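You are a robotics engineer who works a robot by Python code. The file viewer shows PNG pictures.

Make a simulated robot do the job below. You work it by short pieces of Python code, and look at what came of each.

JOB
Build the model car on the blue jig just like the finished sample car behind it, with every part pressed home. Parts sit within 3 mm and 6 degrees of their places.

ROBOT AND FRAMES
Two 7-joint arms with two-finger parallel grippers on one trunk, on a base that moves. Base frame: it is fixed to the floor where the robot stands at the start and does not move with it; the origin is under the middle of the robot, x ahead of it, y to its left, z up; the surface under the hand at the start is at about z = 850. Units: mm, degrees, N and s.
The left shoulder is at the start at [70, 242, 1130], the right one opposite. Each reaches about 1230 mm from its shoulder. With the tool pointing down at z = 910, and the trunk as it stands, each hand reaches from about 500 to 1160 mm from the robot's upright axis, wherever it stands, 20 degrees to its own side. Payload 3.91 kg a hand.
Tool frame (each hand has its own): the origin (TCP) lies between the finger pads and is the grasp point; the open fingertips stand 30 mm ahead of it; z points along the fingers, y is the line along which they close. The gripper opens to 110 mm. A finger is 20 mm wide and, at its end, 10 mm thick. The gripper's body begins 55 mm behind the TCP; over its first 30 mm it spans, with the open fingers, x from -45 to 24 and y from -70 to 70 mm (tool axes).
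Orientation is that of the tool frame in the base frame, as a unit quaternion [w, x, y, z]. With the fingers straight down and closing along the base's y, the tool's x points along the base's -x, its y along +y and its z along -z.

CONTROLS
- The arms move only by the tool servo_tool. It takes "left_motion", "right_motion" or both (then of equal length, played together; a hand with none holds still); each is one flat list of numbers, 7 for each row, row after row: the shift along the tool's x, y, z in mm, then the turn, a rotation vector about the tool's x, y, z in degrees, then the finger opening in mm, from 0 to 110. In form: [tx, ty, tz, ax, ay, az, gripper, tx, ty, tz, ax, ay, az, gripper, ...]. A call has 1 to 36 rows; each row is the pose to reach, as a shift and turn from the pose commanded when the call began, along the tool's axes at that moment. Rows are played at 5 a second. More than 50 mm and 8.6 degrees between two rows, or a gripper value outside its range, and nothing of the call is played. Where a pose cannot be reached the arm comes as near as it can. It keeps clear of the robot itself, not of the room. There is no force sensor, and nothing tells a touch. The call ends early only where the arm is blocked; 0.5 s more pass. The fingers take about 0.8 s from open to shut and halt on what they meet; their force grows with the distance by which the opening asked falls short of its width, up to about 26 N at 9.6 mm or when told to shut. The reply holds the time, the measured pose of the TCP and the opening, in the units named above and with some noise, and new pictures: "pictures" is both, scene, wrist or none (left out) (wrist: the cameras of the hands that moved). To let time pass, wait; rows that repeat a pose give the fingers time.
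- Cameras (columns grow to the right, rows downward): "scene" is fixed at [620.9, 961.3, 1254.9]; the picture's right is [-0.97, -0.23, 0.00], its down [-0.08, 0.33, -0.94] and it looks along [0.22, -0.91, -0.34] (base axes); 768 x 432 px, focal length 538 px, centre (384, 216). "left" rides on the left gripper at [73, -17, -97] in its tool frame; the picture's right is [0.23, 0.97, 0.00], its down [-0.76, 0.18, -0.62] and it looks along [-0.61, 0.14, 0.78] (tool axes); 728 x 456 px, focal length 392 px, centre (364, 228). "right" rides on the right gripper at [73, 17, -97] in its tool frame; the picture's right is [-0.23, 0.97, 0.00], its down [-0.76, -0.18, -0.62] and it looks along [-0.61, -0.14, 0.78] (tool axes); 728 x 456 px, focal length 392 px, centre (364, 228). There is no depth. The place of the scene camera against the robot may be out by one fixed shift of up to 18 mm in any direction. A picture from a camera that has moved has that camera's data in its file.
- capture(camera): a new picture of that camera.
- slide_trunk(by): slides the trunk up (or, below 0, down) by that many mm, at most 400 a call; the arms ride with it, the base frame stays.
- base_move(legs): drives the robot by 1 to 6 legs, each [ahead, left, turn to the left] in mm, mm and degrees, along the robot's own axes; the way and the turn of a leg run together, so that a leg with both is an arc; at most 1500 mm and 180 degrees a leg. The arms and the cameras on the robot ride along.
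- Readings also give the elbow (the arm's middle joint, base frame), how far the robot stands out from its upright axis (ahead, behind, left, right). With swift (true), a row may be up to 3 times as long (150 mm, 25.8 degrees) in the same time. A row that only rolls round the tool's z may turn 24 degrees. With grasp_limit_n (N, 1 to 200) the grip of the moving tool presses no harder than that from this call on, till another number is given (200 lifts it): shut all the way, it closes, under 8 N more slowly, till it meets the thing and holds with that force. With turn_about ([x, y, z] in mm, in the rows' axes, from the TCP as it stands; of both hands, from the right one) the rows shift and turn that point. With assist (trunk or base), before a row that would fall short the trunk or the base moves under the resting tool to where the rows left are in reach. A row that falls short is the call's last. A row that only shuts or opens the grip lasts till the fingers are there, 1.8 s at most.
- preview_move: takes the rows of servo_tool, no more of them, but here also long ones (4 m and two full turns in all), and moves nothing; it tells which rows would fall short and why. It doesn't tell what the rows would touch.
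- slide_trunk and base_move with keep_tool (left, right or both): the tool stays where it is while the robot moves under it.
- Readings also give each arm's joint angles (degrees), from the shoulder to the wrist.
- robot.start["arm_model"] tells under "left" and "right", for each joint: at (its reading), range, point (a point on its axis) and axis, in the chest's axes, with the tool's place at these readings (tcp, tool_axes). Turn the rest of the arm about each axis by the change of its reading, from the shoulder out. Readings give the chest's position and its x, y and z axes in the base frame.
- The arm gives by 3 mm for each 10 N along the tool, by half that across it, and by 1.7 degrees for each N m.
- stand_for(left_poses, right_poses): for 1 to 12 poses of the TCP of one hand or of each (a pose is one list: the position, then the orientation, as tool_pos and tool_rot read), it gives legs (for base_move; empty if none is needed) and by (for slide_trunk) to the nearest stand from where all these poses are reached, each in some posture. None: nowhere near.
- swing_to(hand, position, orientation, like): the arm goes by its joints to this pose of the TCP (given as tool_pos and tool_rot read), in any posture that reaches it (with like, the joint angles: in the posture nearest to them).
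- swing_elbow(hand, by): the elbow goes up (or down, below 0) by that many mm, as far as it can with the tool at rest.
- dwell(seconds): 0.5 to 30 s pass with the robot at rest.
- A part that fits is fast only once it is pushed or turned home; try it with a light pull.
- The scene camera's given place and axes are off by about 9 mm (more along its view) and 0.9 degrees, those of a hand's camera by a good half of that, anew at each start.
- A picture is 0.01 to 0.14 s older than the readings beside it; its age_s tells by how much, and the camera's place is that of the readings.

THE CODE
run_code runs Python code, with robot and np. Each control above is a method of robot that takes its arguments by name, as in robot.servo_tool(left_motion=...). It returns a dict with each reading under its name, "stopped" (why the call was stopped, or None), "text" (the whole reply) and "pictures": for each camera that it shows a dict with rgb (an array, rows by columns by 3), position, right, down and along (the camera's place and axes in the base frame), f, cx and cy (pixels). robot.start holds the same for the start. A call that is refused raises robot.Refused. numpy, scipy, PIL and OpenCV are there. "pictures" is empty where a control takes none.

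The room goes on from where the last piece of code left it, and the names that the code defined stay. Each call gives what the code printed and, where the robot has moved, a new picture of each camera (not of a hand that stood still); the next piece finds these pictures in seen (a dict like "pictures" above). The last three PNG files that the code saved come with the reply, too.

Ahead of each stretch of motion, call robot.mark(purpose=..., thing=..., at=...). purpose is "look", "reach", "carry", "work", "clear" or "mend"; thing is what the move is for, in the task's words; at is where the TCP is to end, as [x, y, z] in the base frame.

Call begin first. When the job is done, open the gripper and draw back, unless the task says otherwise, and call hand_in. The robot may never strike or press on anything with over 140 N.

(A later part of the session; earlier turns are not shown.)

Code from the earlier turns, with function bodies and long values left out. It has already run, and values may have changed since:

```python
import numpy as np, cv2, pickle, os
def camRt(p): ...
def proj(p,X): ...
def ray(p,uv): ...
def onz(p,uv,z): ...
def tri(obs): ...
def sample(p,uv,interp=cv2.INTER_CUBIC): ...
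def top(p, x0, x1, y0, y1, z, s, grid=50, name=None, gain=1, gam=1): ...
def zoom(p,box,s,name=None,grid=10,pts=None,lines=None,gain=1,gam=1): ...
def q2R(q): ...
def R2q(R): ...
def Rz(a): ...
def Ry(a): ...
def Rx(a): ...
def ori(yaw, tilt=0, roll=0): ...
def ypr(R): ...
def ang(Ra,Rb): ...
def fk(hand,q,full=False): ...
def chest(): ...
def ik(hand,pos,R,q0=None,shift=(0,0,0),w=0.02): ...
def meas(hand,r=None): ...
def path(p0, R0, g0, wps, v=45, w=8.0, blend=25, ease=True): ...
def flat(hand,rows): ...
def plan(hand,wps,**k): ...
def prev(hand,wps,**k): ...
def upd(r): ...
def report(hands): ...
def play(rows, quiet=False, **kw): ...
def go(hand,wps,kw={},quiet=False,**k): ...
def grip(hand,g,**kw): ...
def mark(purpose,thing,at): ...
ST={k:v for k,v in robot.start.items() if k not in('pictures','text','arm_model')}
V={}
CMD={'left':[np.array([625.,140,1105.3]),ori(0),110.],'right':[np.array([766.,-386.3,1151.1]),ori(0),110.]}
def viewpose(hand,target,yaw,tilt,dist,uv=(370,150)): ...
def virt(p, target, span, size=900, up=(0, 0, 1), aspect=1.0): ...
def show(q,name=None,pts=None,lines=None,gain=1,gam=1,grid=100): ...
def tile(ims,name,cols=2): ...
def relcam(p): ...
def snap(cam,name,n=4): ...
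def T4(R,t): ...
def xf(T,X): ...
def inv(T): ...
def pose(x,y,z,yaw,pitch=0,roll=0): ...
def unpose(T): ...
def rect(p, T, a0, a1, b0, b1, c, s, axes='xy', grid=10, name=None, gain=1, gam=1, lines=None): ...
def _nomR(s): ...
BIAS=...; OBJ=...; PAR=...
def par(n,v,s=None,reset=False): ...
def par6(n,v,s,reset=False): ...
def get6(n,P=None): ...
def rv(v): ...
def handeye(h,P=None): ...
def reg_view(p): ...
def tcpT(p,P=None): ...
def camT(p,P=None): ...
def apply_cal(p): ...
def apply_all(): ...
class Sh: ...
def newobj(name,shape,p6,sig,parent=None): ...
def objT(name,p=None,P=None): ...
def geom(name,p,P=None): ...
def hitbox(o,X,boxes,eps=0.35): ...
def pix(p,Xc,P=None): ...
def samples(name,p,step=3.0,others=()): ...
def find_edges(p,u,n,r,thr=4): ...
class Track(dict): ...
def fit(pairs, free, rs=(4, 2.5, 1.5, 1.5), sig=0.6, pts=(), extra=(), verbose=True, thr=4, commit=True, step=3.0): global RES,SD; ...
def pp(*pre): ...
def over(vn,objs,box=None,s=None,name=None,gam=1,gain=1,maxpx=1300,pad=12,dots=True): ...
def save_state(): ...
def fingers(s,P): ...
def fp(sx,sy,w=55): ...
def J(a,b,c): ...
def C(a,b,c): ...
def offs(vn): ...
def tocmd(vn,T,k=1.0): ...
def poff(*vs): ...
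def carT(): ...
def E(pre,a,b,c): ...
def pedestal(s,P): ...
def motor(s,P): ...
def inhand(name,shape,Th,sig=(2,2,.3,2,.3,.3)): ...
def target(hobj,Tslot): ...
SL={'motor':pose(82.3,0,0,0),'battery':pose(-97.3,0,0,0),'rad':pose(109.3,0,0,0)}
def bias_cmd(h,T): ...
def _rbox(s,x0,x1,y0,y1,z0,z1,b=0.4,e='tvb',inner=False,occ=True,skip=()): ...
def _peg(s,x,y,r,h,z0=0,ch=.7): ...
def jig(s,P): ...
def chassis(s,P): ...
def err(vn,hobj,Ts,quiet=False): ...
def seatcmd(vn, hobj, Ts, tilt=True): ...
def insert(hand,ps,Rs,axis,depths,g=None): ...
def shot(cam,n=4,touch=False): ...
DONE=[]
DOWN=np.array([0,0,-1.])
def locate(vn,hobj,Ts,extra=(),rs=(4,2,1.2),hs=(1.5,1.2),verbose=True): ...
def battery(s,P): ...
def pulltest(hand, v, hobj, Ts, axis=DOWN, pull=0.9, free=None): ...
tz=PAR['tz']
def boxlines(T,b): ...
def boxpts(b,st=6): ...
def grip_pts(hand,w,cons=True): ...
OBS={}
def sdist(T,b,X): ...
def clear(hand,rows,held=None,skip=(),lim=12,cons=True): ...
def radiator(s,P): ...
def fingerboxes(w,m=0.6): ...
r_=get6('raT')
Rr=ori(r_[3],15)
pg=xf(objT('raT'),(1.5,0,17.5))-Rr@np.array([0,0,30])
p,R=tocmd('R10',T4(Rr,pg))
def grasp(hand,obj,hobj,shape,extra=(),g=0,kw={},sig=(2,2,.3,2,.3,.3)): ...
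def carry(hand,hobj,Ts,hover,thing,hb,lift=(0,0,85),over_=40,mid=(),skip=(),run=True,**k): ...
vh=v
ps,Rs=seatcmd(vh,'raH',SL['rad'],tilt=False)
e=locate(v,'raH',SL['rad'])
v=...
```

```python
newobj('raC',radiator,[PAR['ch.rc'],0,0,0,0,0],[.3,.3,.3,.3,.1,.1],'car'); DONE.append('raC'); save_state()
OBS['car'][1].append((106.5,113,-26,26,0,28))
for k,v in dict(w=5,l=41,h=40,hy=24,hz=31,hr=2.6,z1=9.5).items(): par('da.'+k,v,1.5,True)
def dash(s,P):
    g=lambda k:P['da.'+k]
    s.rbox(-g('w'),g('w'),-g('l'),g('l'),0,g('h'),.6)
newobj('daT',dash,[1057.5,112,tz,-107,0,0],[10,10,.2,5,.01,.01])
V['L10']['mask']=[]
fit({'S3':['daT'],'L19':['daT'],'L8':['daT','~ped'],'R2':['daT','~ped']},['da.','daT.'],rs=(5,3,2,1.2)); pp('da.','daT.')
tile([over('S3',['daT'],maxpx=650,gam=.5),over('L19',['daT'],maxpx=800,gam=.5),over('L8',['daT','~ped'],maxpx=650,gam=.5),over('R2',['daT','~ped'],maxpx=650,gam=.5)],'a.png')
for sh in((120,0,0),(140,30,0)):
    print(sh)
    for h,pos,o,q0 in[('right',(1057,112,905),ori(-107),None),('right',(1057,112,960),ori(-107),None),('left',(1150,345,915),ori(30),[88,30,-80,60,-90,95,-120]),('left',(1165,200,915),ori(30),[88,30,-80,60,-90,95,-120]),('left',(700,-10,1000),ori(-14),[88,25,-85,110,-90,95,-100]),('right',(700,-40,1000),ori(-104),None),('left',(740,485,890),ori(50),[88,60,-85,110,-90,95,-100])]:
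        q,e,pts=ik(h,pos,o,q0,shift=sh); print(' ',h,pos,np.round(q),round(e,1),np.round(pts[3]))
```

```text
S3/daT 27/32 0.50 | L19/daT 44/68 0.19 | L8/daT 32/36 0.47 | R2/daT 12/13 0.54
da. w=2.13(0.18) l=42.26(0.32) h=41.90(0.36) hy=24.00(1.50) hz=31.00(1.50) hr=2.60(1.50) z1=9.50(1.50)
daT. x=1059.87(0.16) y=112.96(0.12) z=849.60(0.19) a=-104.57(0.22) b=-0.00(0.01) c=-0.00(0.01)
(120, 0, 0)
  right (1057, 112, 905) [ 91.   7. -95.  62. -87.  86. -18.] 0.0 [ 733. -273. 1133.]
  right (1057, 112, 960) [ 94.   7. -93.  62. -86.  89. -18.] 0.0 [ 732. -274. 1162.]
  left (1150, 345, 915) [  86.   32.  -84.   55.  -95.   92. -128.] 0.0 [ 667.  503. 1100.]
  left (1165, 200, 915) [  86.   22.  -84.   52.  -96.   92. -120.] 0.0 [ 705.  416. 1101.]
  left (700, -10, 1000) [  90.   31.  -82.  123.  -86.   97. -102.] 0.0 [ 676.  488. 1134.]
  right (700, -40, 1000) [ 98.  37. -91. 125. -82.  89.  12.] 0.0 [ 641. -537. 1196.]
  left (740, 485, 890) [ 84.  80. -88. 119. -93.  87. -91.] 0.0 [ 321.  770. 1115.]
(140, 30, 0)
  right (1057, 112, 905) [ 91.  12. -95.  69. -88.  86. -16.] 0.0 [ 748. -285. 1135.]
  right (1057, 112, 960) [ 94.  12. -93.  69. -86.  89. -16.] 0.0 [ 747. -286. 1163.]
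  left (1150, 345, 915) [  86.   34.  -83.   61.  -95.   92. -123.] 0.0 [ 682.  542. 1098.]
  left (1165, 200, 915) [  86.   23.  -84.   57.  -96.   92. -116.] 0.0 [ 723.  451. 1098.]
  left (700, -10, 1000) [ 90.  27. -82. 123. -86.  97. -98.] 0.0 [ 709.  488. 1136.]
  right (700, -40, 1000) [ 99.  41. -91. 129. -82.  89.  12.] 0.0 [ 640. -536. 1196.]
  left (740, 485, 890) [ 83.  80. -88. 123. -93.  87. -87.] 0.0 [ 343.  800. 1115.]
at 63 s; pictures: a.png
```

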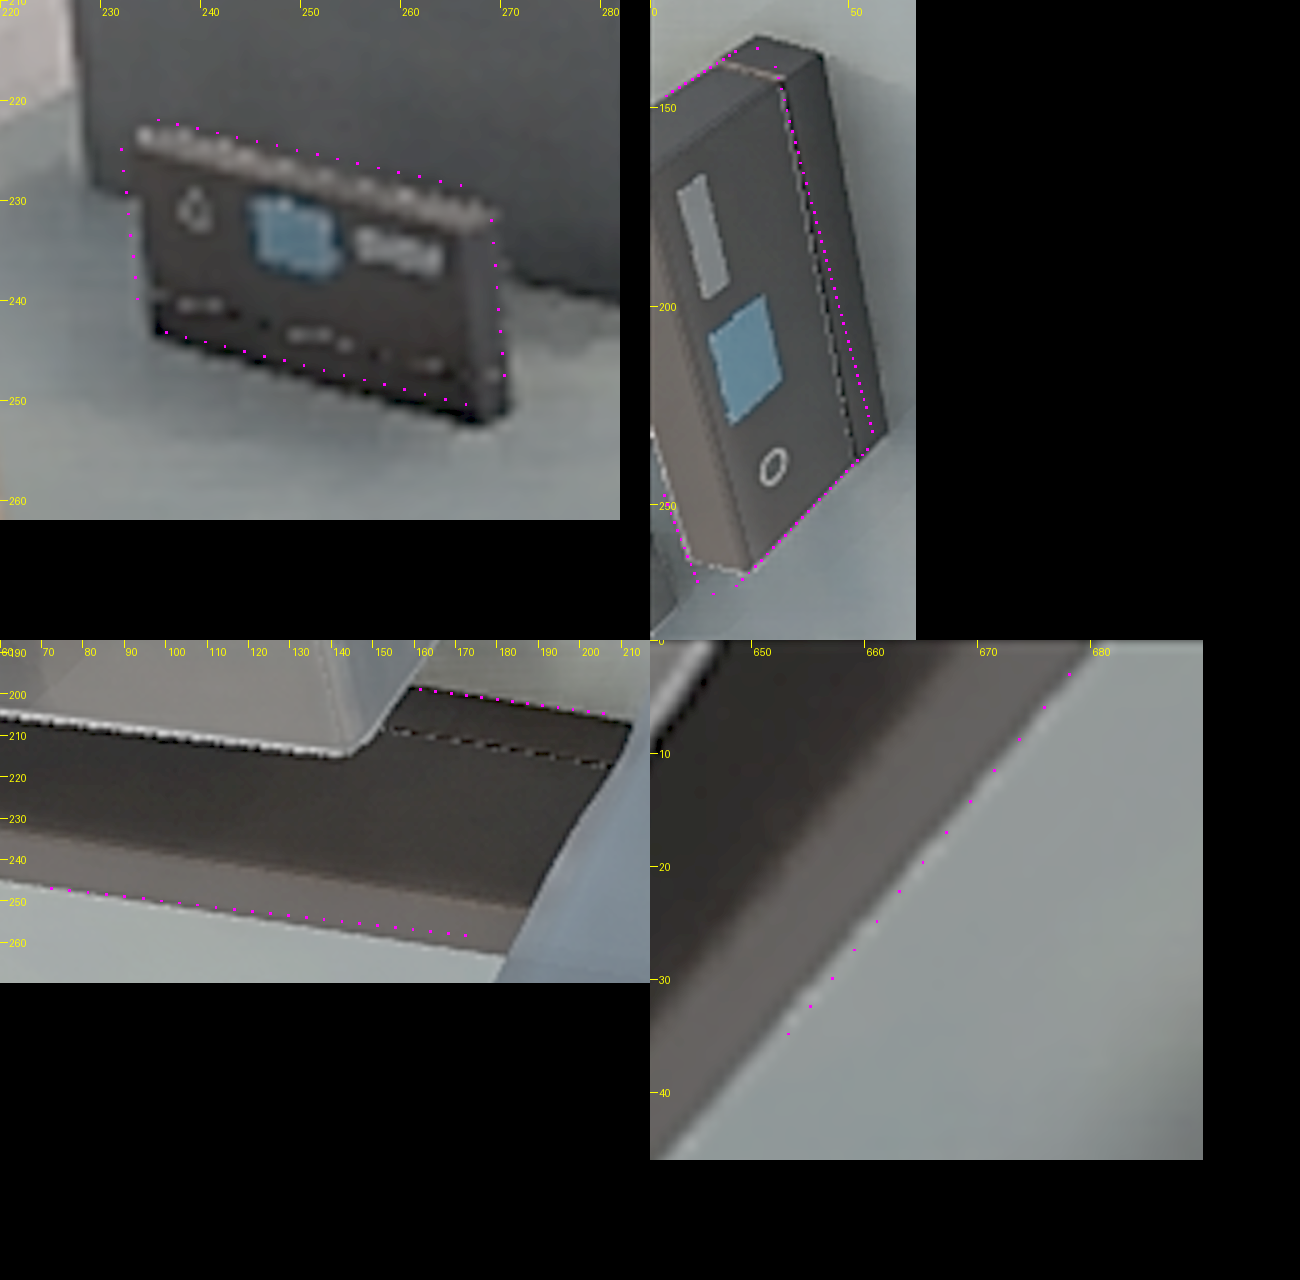

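```python
for k,v in dict(w=5,l=41,h=40).items(): par('da.'+k,v,1.5,True)
DP=[(v,'daT',E('da.',*a),b,.8) for v,a,b in[('L19',('-w','-l',0),(43.7,136.9)),('L19',('w','-l',0),(26.9,132.2)),('L19',('-w','l',0),(60,231.7)),('L19',('-w','l','h'),(25.1,267)),('L19',('w','l','h'),(10,264)),('L10',('w','-l',0),(196.7,275.5)),('L8',('w','l','h'),(17,228)),('L8',('-w','l','h'),(21.5,239)),('R2',('w','l','h'),(630,49.3)),('R2',('-w','l','h'),(640.5,48)),('S3',('-w','l',0),(235.3,243.5)),('S3',('-w','-l',0),(268.3,252.7))]]
fit({},['da.','daT.','v_L19.'],rs=(1,),pts=DP); pp('da.','daT.'); poff('L19')
par('da.rr',3,1); 
def dash(s,P):
    g=lambda k:P['da.'+k]
    s.rbox(-g('w'),g('w'),-g('l'),g('l'),0,g('h'),.6)
    if s.cam[0]<-g('w') and s.p['cam']!='scene':
        x=-g('w')-.05
        s.poly([(x,g('s0'),g('s2')),(x,g('s1'),g('s2')),(x,g('s1'),g('s3')),(x,g('s0'),g('s3'))])
        s.poly([(x,g('t0'),g('t2')),(x,g('t1'),g('t2')),(x,g('t1'),g('t3')),(x,g('t0'),g('t3'))])
        s.circ((x,g('hy'),g('hz')),0,g('rr'),n=16)
    else:
        for i in range(24): s.line((0,0,0),(0,0,1),'x')
rect(V['L19'],objT('daT'),-45,45,-3,45,-5,14,axes='yz',grid=5,gam=.6,name='a.png')
```

```text
pts [[-0.9, -0.4], [0.7, 0.1], [-0.4, -0.5], [-0.3, 0.3], [0.5, 0.3], [-0.2, 0.3], [-0.5, -1.6], [0.7, 0.8], [-0.0, 0.1], [0.7, 0.5], [-0.3, -0.0], [-0.5, 0.1]]
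da. w=4.35(0.17) l=41.22(0.21) h=39.17(0.37) hy=24.00(1.50) hz=31.00(1.50) hr=2.60(1.50) z1=9.50(1.50)
daT. x=1057.32(0.34) y=115.48(0.32) z=849.46(0.19) a=-107.90(0.26) b=-0.00(0.01) c=0.00(0.01)
L19 true-cmd [-3.19  1.94 -0.01] [ 0.03  0.33 -0.03]
at 63 s; pictures: a.png
```

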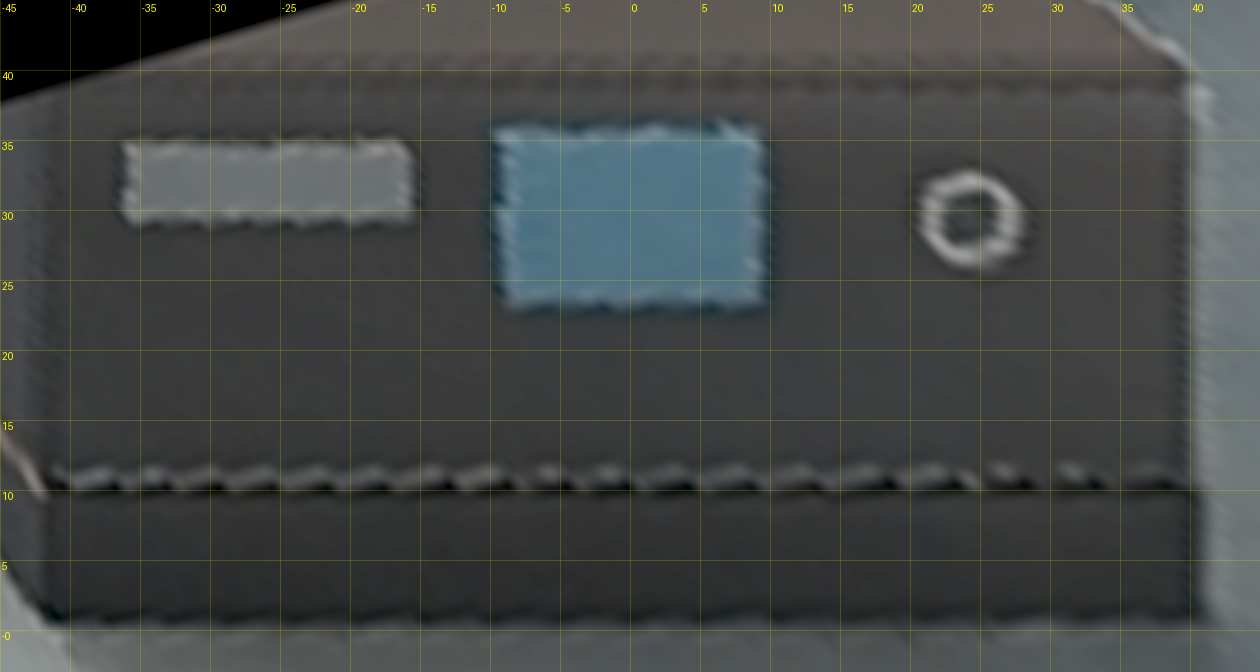

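```python
for k,v in dict(s0=-9.5,s1=9.5,s2=23,s3=36,t0=-36,t1=-15.7,t2=29,t3=35,hy=24.2,hz=29,rr=3.6).items(): par('da.'+k,v,1,True)
OBJ['daT']['shape']=dash
p0,R0_,_=CMD['right']
mark('clear','radiator',p0+[0,10,70])
play({'right':[(p0+[0,0,-.9],R0_,64)]},quiet=True)
go('right',[(p0+[0,6,30],R0_,70,25),(p0+[5,25,70],ori(-106,5),96,30)])
def basemove(legs,**k):
    b0=np.array(ST['robot x, y, heading']); r=robot.base_move(legs=legs,**k); b1=np.array(r['robot x, y, heading'])
    D=pose(b1[0],b1[1],0,b1[2])@inv(pose(b0[0],b0[1],0,b0[2]))
    for h in CMD:
        if k.get('keep_tool') in(h,'both'): continue
        CMD[h][0]=xf(D,CMD[h][0]); CMD[h][1]=D[:3,:3]@CMD[h][1]
    upd(r); print(r['stopped'],b0,b1,r['chest position']); report(CMD.keys()); return r
mark('reach','dashboard',CMD['right'][0]+[125,0,0])
r=basemove([[125,0,0]])
v=shot('left',6); v2=shot('right',6); print(v,v2)
```

```text
right at [ 678.4  -87.9 1020.3] ypr [-106.18    5.02   -0.19] w 96.3 | meas-cmd [-1.19 -0.36  1.34] [ 0.03  0.18 -0.2 ] q [100.3, 38.1, -92.4, 113.9, -81.2, 95.1, 1.8]
None [-0.6 -1.4 -0.1] [122.3  -2.5  -0. ] [136.4, 1.2, 1128.6]
left at [1105.9  338.1  984.4] ypr [-1.193e+01 -1.000e-02  1.100e-01] w 69.8 | meas-cmd [-1.41  2.48 -0.6 ] [ 0.11 -0.01 -0.03] q [90.3, 38.1, -84.0, 67.3, -92.6, 95.3, -162.8]
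right at [ 801.5  -87.7 1019.3] ypr [-106.18    5.2    -0.32] w 96.3 | meas-cmd [-1.14 -0.25  0.34] [-0.11  0.37 -0.31] q [100.3, 38.1, -92.5, 113.8, -81.2, 95.1, 1.8]
L20 R16
at 68 s; pictures: scene, right, left
```

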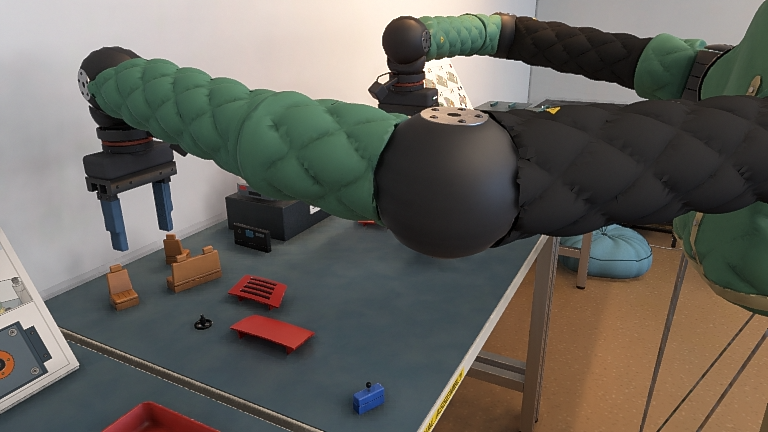

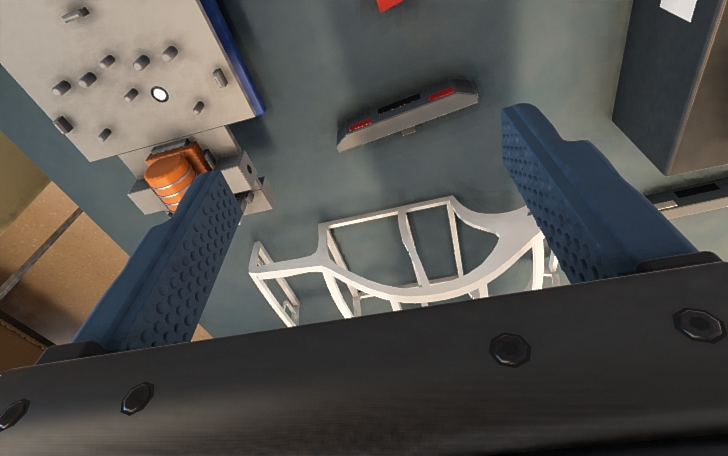

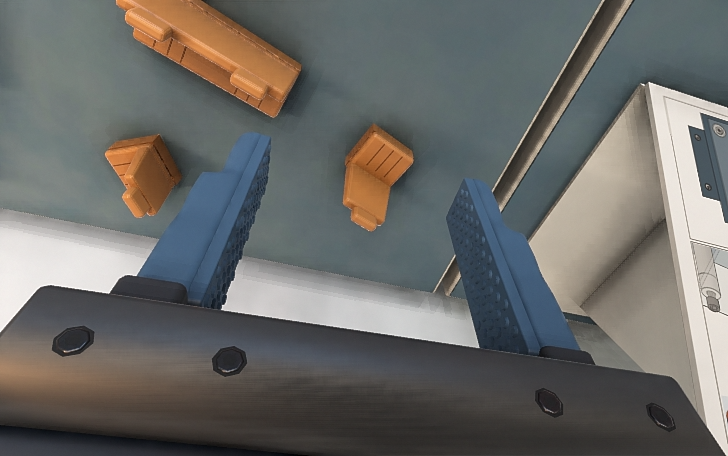

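```python
par6('v_R16',[0]*6,[2,2,2,.2,.2,.3],reset=True)
fit({'R16':['car','jig','ped','~moC','~raC']},['v_R16.'],rs=(5,3,1.5,1.2)); poff('R16')
d=get6('daT'); Rd=ori(d[3]); pg=np.array([d[0],d[1],tz+16+30])
OBS['dash']=(objT('daT'),[(-5,5,-41,41,0,40)])
w=[((950,60,1010),Rd,100),(pg-BIAS['right']+[0,6,52],Rd,100,35)]
print(prev('right',w)); clear('right',plan('right',w)+[(pg-BIAS['right'],Rd,96)],lim=20)
```

```text
R16/car 248/258 0.13 | R16/jig 20/20 0.25 | R16/ped 65/65 0.17
R16 true-cmd [-0.17  0.47  0.62] [-0.21  0.21 -0.29]
(10, 'every row is in reach')
clearance (11 rows): {('fingers', 'sample'): (-5.7, 5), ('back', 'sample'): (6.5, 10), ('flange', 'sample'): (14.5, 10), ('fingers', 'table'): (16.0, 10), ('fingers', 'dash'): (7.0, 10)}
at 68 s; pictures: scene
```

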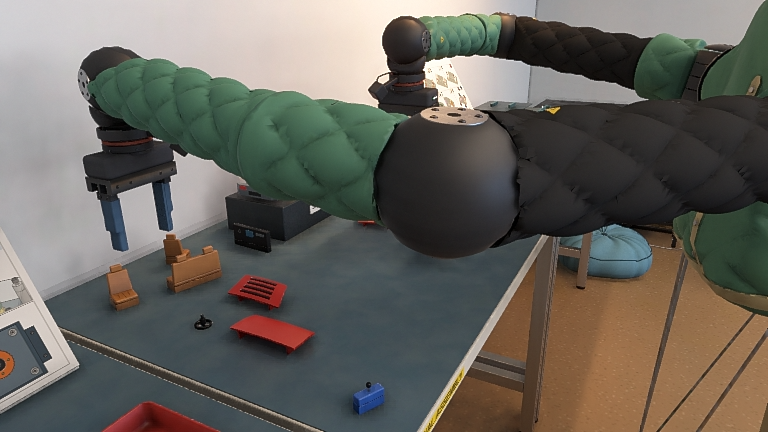

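```python
BIAS['right']=np.array([-0.8,0.4,0.6])
OBS['sample']=(objT('sam'),[(-158,142,-56,56,-24,12),(-148,132,-56,56,0,56),(-122,60,-52,52,56,80),(-90,25,-46,46,80,92)])
w=[((925,120,1025),Rd,100),(pg-BIAS['right']+[0,14,90],Rd,100),(pg-BIAS['right']+[0,4,48],Rd,100,30)]
print(prev('right',w,blend=40)); c=clear('right',plan('right',w,blend=40)+[(pg-BIAS['right'],Rd,96)],lim=20)
assert min(x[0] for x in c.values())>5
mark('reach','dashboard',pg)
go('right',w,blend=40)
v=shot('right',6); print(v)
fit({v:['daT','ped']},['v_'+v+'.'],rs=(6,3,1.5)); poff(v)
fit({v:['daT','ped'],'L19':['daT'],'L8':['daT','~ped'],'S3':['daT'],'L10':['daT','~ped']},['da.','daT.','v_'+v+'.','v_L19.'],rs=(2,1.2,1.2)); pp('da.','daT.'); poff(v)
over(v,['daT'],name='a.png',maxpx=1200,gam=.55)
```

```text
(11, 'every row is in reach')
clearance (12 rows): {('back', 'sample'): (6.5, 11), ('fingers', 'table'): (16.0, 11), ('fingers', 'dash'): (7.0, 11)}
right at [1058.3  118.1  942.8] ypr [-107.98    0.44   -0.18] w 100.4 | meas-cmd [ 0.18 -0.98 -0.09] [-0.36  0.3  -0.08] q [92.8, 7.5, -93.2, 63.2, -86.6, 88.5, -16.3]
R17
R17/daT 185/192 0.47 | R17/ped 87/87 0.29
R17 true-cmd [-1.18 -2.42 -2.74] [-0.2   0.21 -0.1 ]
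R17/daT 187/192 0.14 | R17/ped 85/88 0.18 | L19/daT 125/125 0.22 | L8/daT 37/37 0.09 | S3/daT 31/32 0.15 | L10/daT 21/21 0.09
da. w=4.82(0.05) l=41.29(0.09) h=39.10(0.15) hy=24.64(0.18) hz=29.62(0.18) hr=2.60(1.50) z1=9.50(1.50) rr=3.28(0.11) s0=-9.09(0.16) s1=9.73(0.31) s2=23.22(0.18) s3=36.10(0.17) t0=-35.89(0.29) t1=-15.96(0.28) t2=29.21(0.17) t3=34.95(0.16)
daT. x=1056.88(0.13) y=115.67(0.07) z=849.07(0.11) a=-107.78(0.09) b=-0.00(0.01) c=0.00(0.01)
R17 true-cmd [-0.52 -1.38 -0.85] [-0.16  0.18 -0.03]
at 71 s; pictures: scene, right, a.png
```

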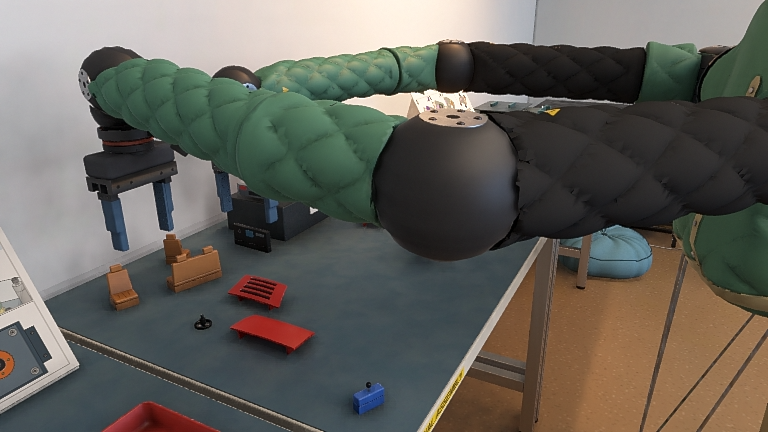

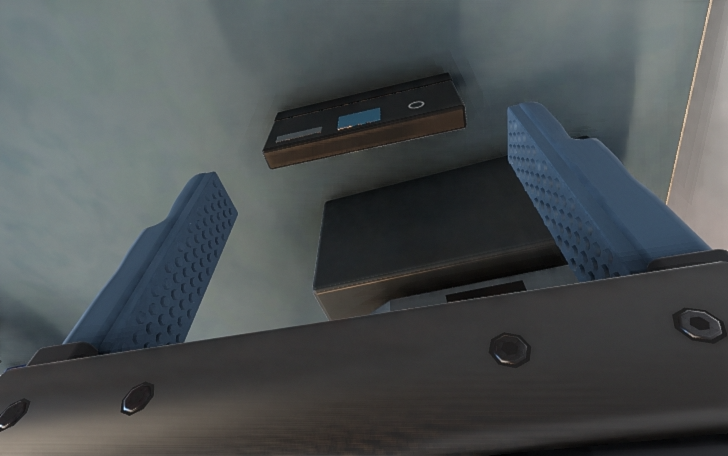

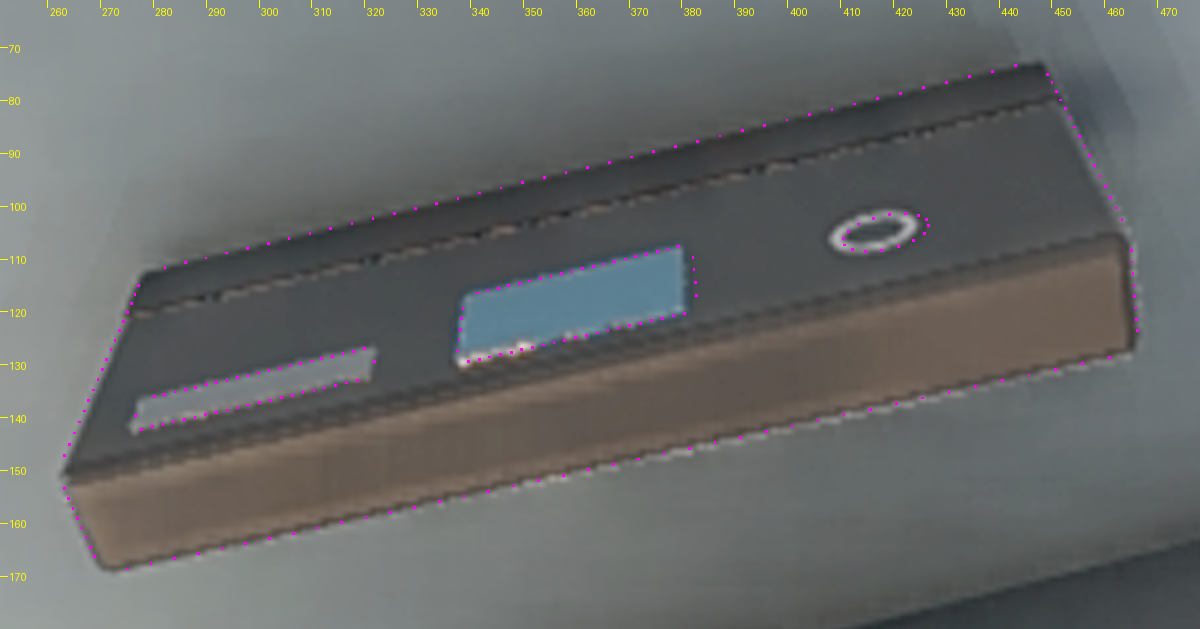

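```python
for k,v,s_ in(('s0',-9,.3),('s1',9,.3),('hy',24,.3),('rr',3.6,.3),('l',41,.15),('w',5,.2)): par('da.'+k,v,s_,True)
par('daT.z',tz,.1,True)
fit({v:['daT','ped'],'L19':['daT'],'L8':['daT','~ped'],'S3':['daT'],'L10':['daT','~ped']},['da.','daT.','v_'+v+'.','v_L19.','v_L8.','v_L10.'],rs=(1.5,1.2,1.2)); pp('da.','daT.'); poff(v)
d=get6('daT'); p,R=tocmd(v,T4(ori(d[3]),(d[0],d[1],tz+46)))
mark('reach','dashboard',p)
go('right',[(p+[0,0,22],R,98),(p,R,94,20)],blend=10)
v0,v=grasp('right','daT','daH',dash,['ped'])
over(v,['daH'],name='a.png',maxpx=1200,gam=.55)
```

```text
Traceback (most recent call last):
  File "code62", line 4, in <module>
    fit({v:['daT','ped'],'L19':['daT'],'L8':['daT','~ped'],'S3':['daT'],'L10':['daT','~ped']},['da.','daT.','v_'+v+'.','v_L19.','v_L8.','v_L10.'],rs=(1.5,1.2,1.2)); pp('da.','daT.'); poff(v)
                                                                                                            ~~~~^~
TypeError: can only concatenate str (not "int") to str
at 71 s; pictures: none, as the robot has not moved
```

```python
v='R17'
fit({v:['daT','ped'],'L19':['daT'],'L8':['daT','~ped'],'S3':['daT'],'L10':['daT','~ped']},['da.','daT.','v_'+v+'.','v_L19.','v_L8.','v_L10.'],rs=(1.5,1.2,1.2)); pp('da.','daT.'); poff(v)
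d=get6('daT'); p,R=tocmd(v,T4(ori(d[3]),(d[0],d[1],tz+46)))
mark('reach','dashboard',p)
go('right',[(p+[0,0,22],R,98),(p,R,94,20)],blend=10)
v0,v=grasp('right','daT','daH',dash,['ped'])
over(v,['daH'],name='a.png',maxpx=1200,gam=.55)
```

```text
R17/daT 190/191 0.12 | R17/ped 85/88 0.20 | L19/daT 125/125 0.25 | L8/daT 36/36 0.12 | S3/daT 31/32 0.17 | L10/daT 21/21 0.05
da. w=4.79(0.05) l=41.07(0.08) h=39.27(0.19) hy=24.11(0.13) hz=29.37(0.19) hr=2.60(1.50) z1=9.50(1.50) rr=3.40(0.09) s0=-8.94(0.13) s1=9.15(0.14) s2=23.26(0.18) s3=36.13(0.18) t0=-35.75(0.27) t1=-15.76(0.27) t2=29.20(0.17) t3=34.92(0.16)
daT. x=1056.91(0.16) y=116.06(0.12) z=849.45(0.09) a=-107.73(0.09) b=-0.00(0.01) c=-0.00(0.01)
R17 true-cmd [-0.31 -1.04 -0.36] [-0.18  0.14 -0.01]
right at [1058.2  116.8  895.8] ypr [-1.0807e+02 -2.5000e-01  4.0000e-02] w 94.2 | meas-cmd [ 0.98 -0.3  -0.05] [ 0.05  0.02 -0.35] q [90.2, 7.8, -94.3, 63.8, -88.3, 85.6, -16.0]
R18/daT 228/234 0.12 | R18/ped 59/59 0.13
R18 true-cmd [-0.73 -0.59 -0.66] [ 0.06 -0.   -0.11]
right at [1058.7  116.8  895.6] ypr [-107.98   -0.      0.  ] w 83.1 | meas-cmd [ 1.48 -0.3  -0.25] [-0.18  0.14 -0.26] q [90.2, 7.7, -94.3, 63.5, -88.3, 85.8, -16.2]
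R18 R19 before [ -0.51   0.48  45.74 179.89   0.28 179.93]
R19/daH 232/234 0.18
daH. x=-0.41(0.06) y=0.03(0.07) z=45.47(0.10) a=179.68(0.09) b=0.26(0.08) c=180.21(0.14)
at 73 s; pictures: scene, right, a.png
```

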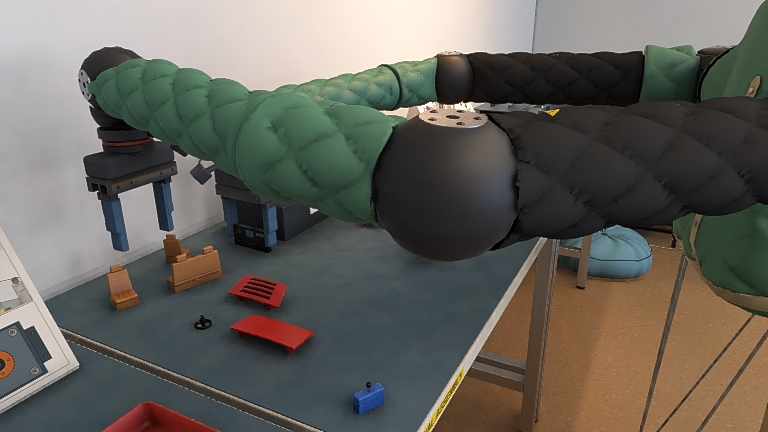

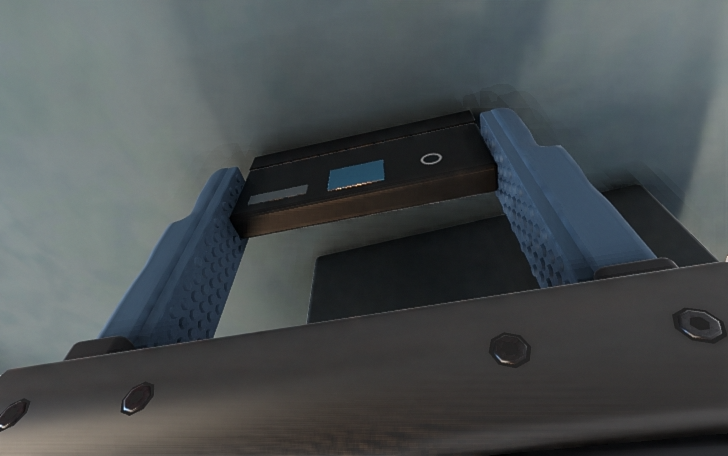

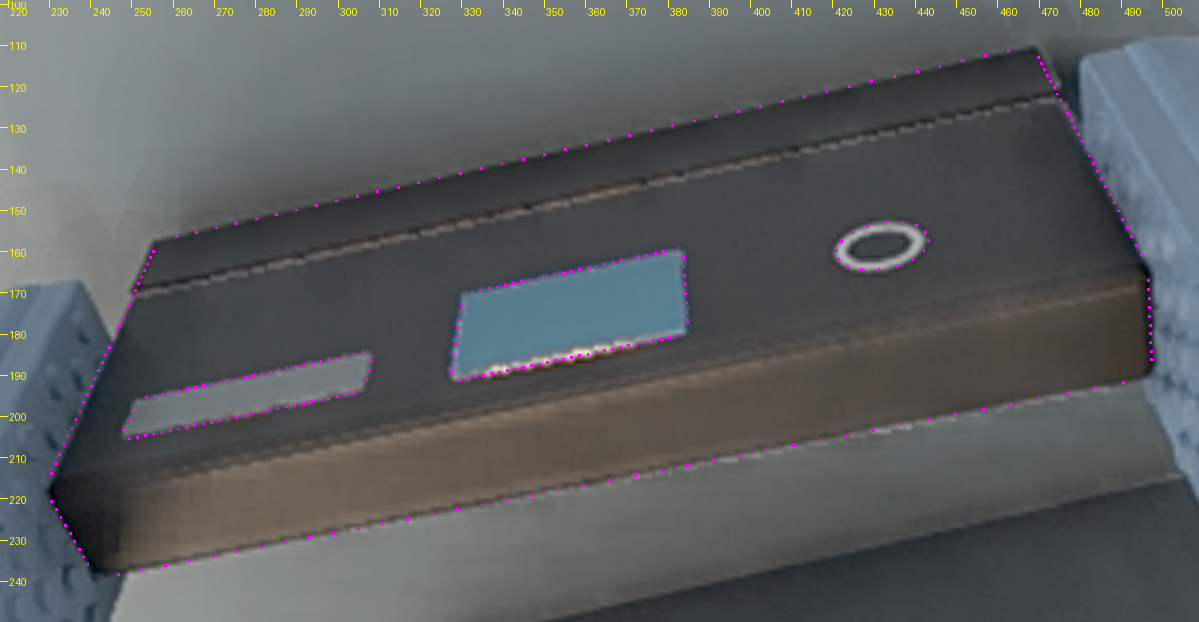

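```python
del OBS['dash']; SL['dash']=pose(PAR['ch.dx'],0,0,0)
v=carry('right','daH',SL['dash'],13,'dashboard',(-5,5,-41,41,0,40),lift=(0,12,105),mid=[((930,115,1015),ori(-106),0)],over_=50)
if v: over(v,['car','daH','~moC','~raC'],name='a.png',maxpx=1400,gam=.7)
```

```text
to [687.9 -58.  945.9] [-1.044e+02 -2.000e-01 -1.000e-01]
(16, 'every row is in reach')
clearance (15 rows): {('held', 'car'): (4.0, 14)}
right at [686.1 -56.6 960.2] ypr [-1.0438e+02  9.0000e-02 -7.0000e-02] w 83.1 | meas-cmd [-1.82  1.37  1.26] [-0.33  0.08 -0.  ] q [96.1, 39.4, -93.2, 128.9, -86.4, 87.5, 13.9]
R20/daH 231/234 0.19
daH. x=-0.41(0.06) y=0.02(0.06) z=45.44(0.10) a=179.62(0.09) b=0.42(0.08) c=180.23(0.14)
R20/car 193/200 0.15
R20 true-cmd [-0.91  0.34  0.76] [-0.2   0.01 -0.21]
R20 part in slot frame [ 0.24 -0.04 13.2  -0.15 -0.36  0.06]
at 77 s; pictures: scene, right, a.png
```

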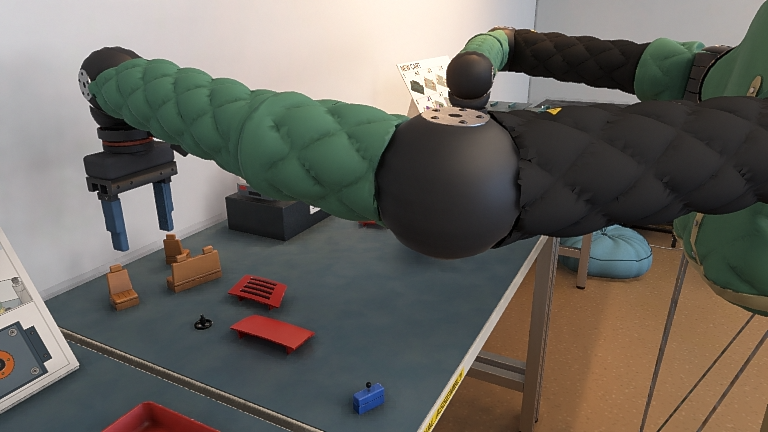

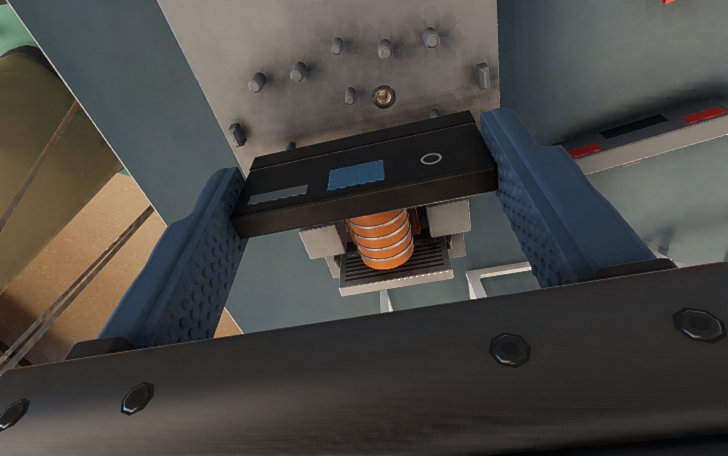

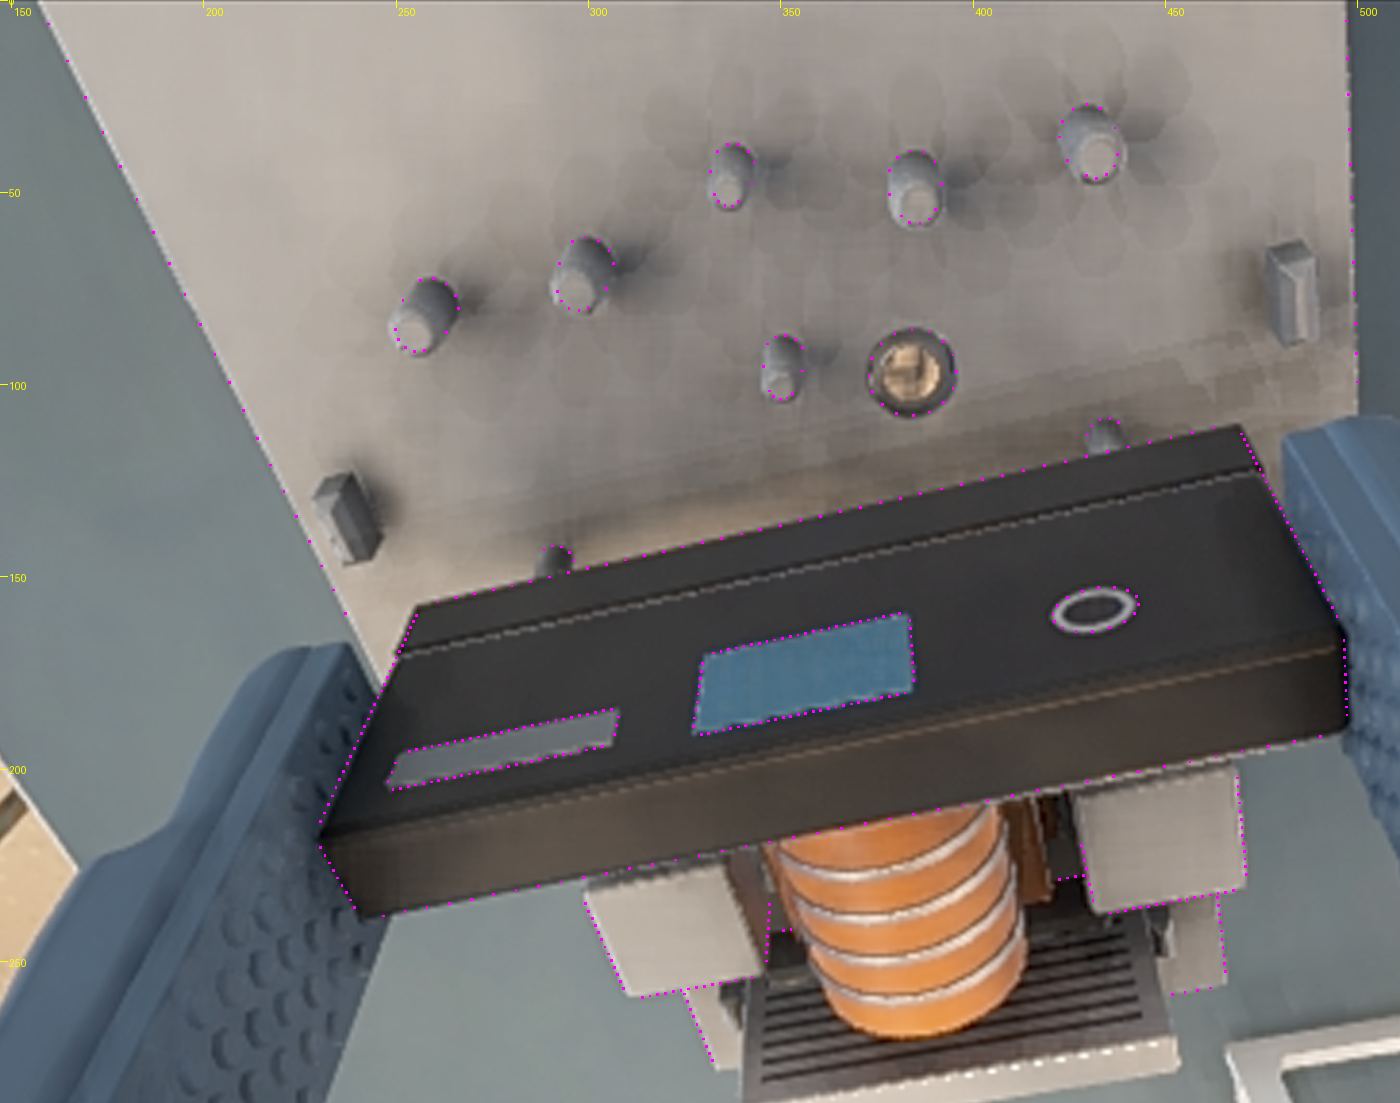

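```python
def seat(hand,vh,hobj,Ts,thing,depths,tilt=False,off=(0,0,0)):
    ps,Rs=seatcmd(vh,hobj,Ts,tilt=tilt); ps=ps+objT('car')[:3,:3]@np.array(off,float)
    mark('work',thing,ps); insert(hand,ps,Rs,DOWN,depths)
    v=shot(hand,touch=True); e=locate(v,hobj,Ts)
    if abs(e[2])<0.9: v=pulltest(hand,v,hobj,Ts,free=offs(vh)[0])
    return v
v=seat('right','R20','daH',SL['dash'],'dashboard',[10,7.5,5,2,-1,-4,-4])
over(v,['car','daH','~moC','~raC'],name='a.png',maxpx=1300,gam=.7)
```

```text
right at [687.6 -56.7 946.9] ypr [-1.0454e+02 -2.5000e-01  5.0000e-02] w 83.1 | meas-cmd [-0.45  1.05  5.15] [-0.03 -0.12 -0.31] q [95.1, 39.3, -93.7, 128.8, -87.8, 86.9, 13.8]
R21/daH 230/234 0.19
daH. x=-0.42(0.06) y=-0.13(0.07) z=45.48(0.10) a=179.79(0.09) b=0.40(0.08) c=179.95(0.14)
R21/car 200/205 0.16
R21 true-cmd [-0.33  0.78  5.83] [-0.09 -0.16 -0.36]
R21 part in slot frame [-0.68  0.42  1.02 -0.31 -0.19 -0.09]
at 78 s; pictures: scene, right, a.png
```

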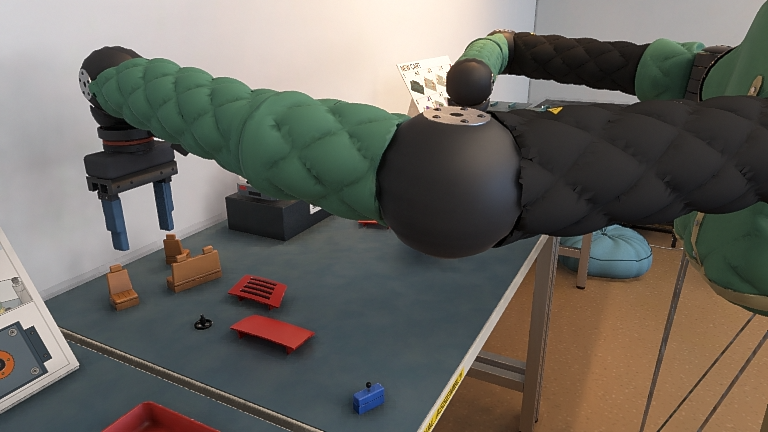

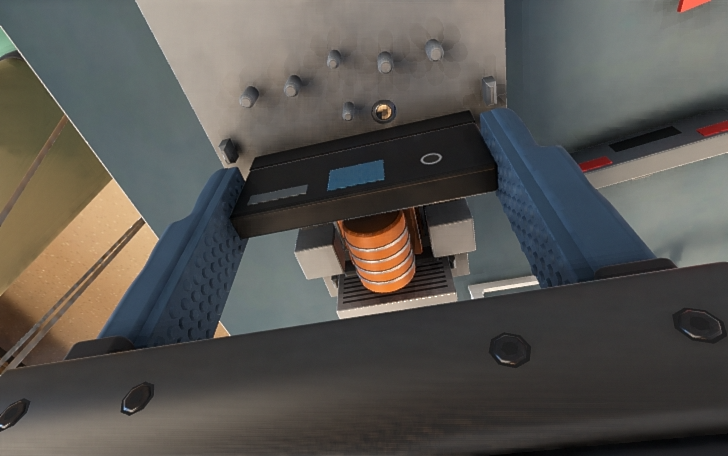

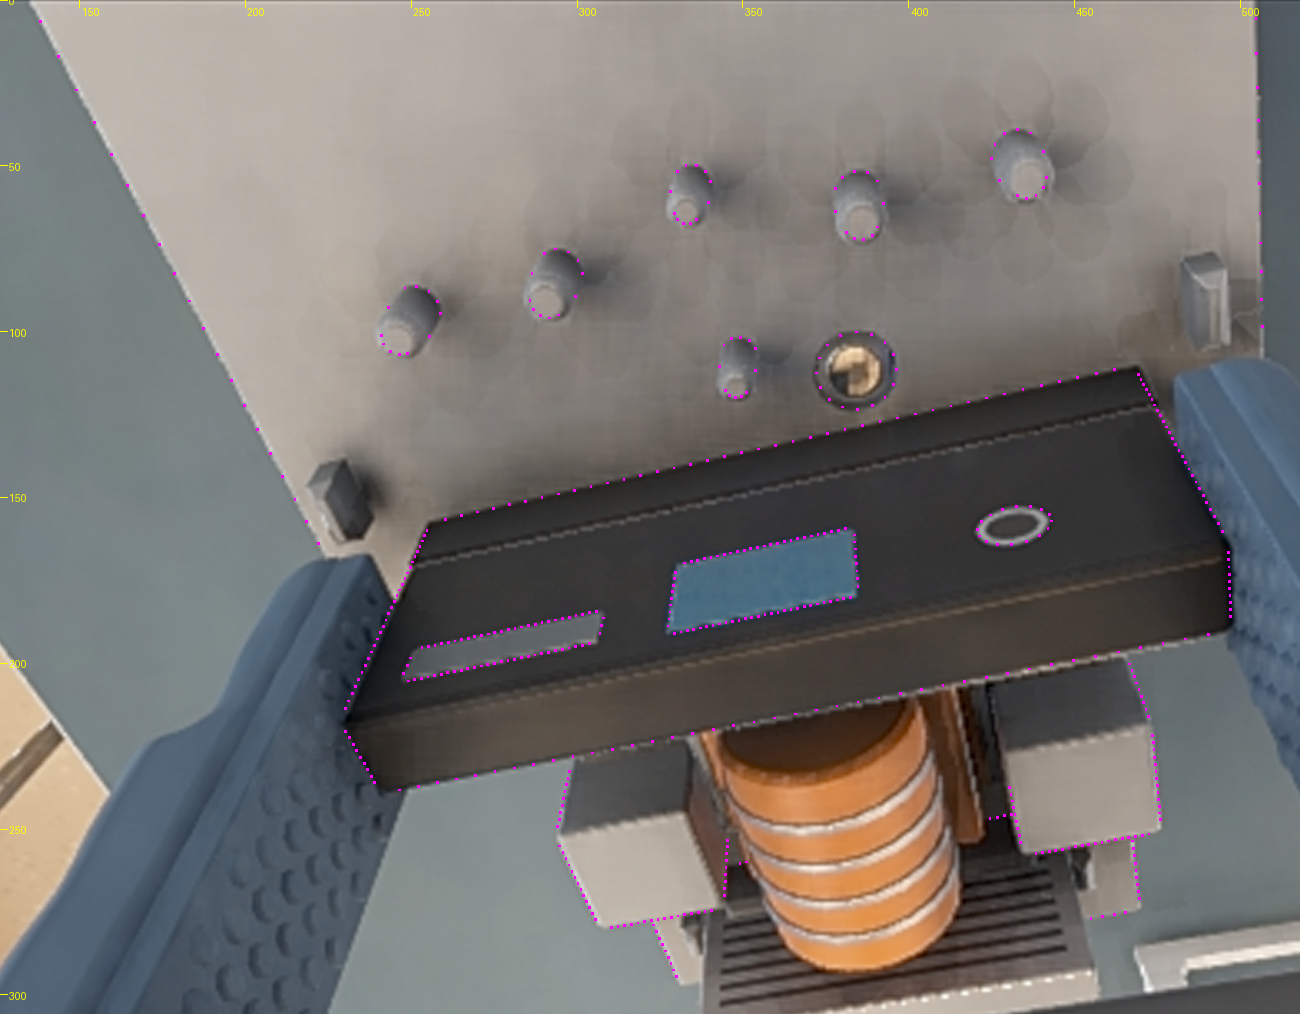

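```python
p0,R0_,_=CMD['right']
mark('work','dashboard',p0+[0,0,-3])
play({'right':[(p0+[0,0,-3],R0_,0)]*2})
v=shot('right',touch=True); e=locate(v,'daH',SL['dash'])
```

```text
right at [687.6 -56.8 946.9] ypr [-1.0454e+02 -4.1000e-01  3.0000e-02] w 83.1 | meas-cmd [-0.45  0.95  8.15] [ 0.13 -0.14 -0.31] q [95.0, 39.4, -93.7, 128.8, -87.9, 86.8, 13.7]
R22/daH 228/234 0.18
daH. x=-0.39(0.06) y=-0.18(0.07) z=45.44(0.10) a=179.86(0.09) b=0.41(0.08) c=179.86(0.14)
R22/car 199/205 0.17
R22 true-cmd [-0.31  0.67  8.8 ] [ 0.04 -0.16 -0.36]
R22 part in slot frame [-0.71  0.39  1.04 -0.39 -0.07 -0.21]
at 79 s; pictures: scene
```

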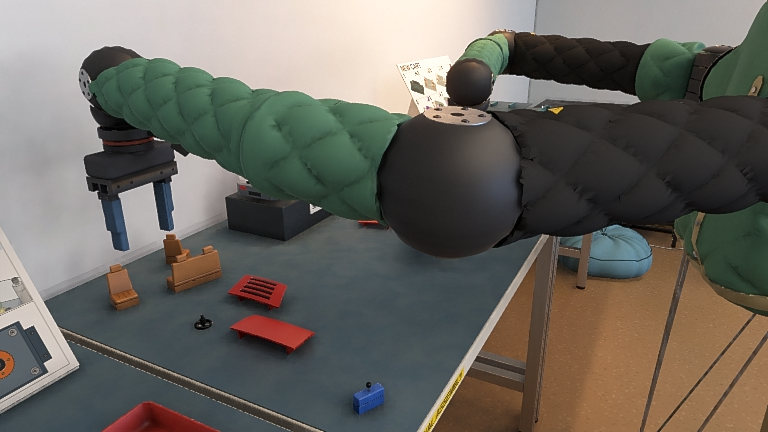

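```python
mark('work','dashboard',CMD['right'][0]+[0,0,9])
v=pulltest('right',v,'daH',SL['dash'],free=offs('R20')[0])
T=objT('daH',V[v]); print(np.round(unpose(inv(objT('car'))@T),2))
```

```text
give 8.04
right at [687.9 -56.6 947.2] ypr [-104.54   -0.28   -0.36] w 83.1 | meas-cmd [-0.15  1.15 -0.49] [ 0.1   0.27 -0.31] q [95.1, 39.3, -93.5, 128.7, -87.4, 87.0, 13.7]
R23/daH 227/234 0.18
daH. x=-0.40(0.06) y=-0.20(0.07) z=45.45(0.10) a=179.88(0.09) b=0.40(0.08) c=179.81(0.14)
R23/car 209/211 0.17
R23 true-cmd [-0.05  0.9   0.08] [-0.09  0.16 -0.34]
R23 part in slot frame [-0.83  0.35  1.25 -0.39 -0.27 -0.53]
pull held by 0.68 mm of 0.90
[45.71  0.35  1.25 -0.39 -0.27 -0.53]
at 79 s; pictures: scene
```

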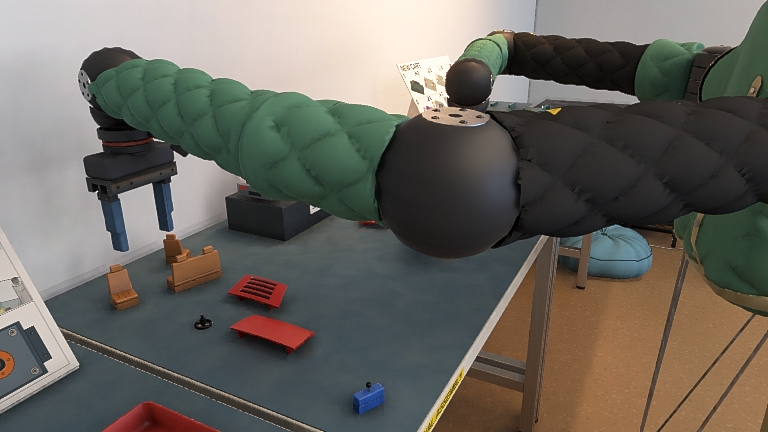

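```python
newobj('daC',dash,[PAR['ch.dx'],0,0,0,0,0],[.5,.5,1,.5,.5,.5],'car'); DONE.append('daC'); save_state()
OBS['car'][1].append((41.5,51.5,-42,42,0,40))
Ts=objT('sam'); X=onz(V['L19'],(429,122.5),tz+2); print(X)
Tw=pose(X[0],X[1],tz,0)
I=[rect(V['R1'],Ts,6,42,12,48,x,16,axes='yz',grid=4,gam=.55) for x in(30,)]+[rect(V['L19'],Tw,-18,18,-18,18,3,16,grid=4,gam=.5)]
c=V['S3']['position']-X; Tv=pose(X[0],X[1],tz,np.degrees(np.arctan2(c[1],c[0]))+90)
I+=[rect(V['S3'],Tv,-18,18,-8,28,0,16,axes='xz',grid=4,gam=.5), rect(V['R2'],Ts,20,56,10,46,24,16,axes='xz',grid=4,gam=.5)]
tile(I,'a.png')
```

```text
[1003.28203989  376.86121122  851.48955255]
at 79 s; pictures: a.png
```

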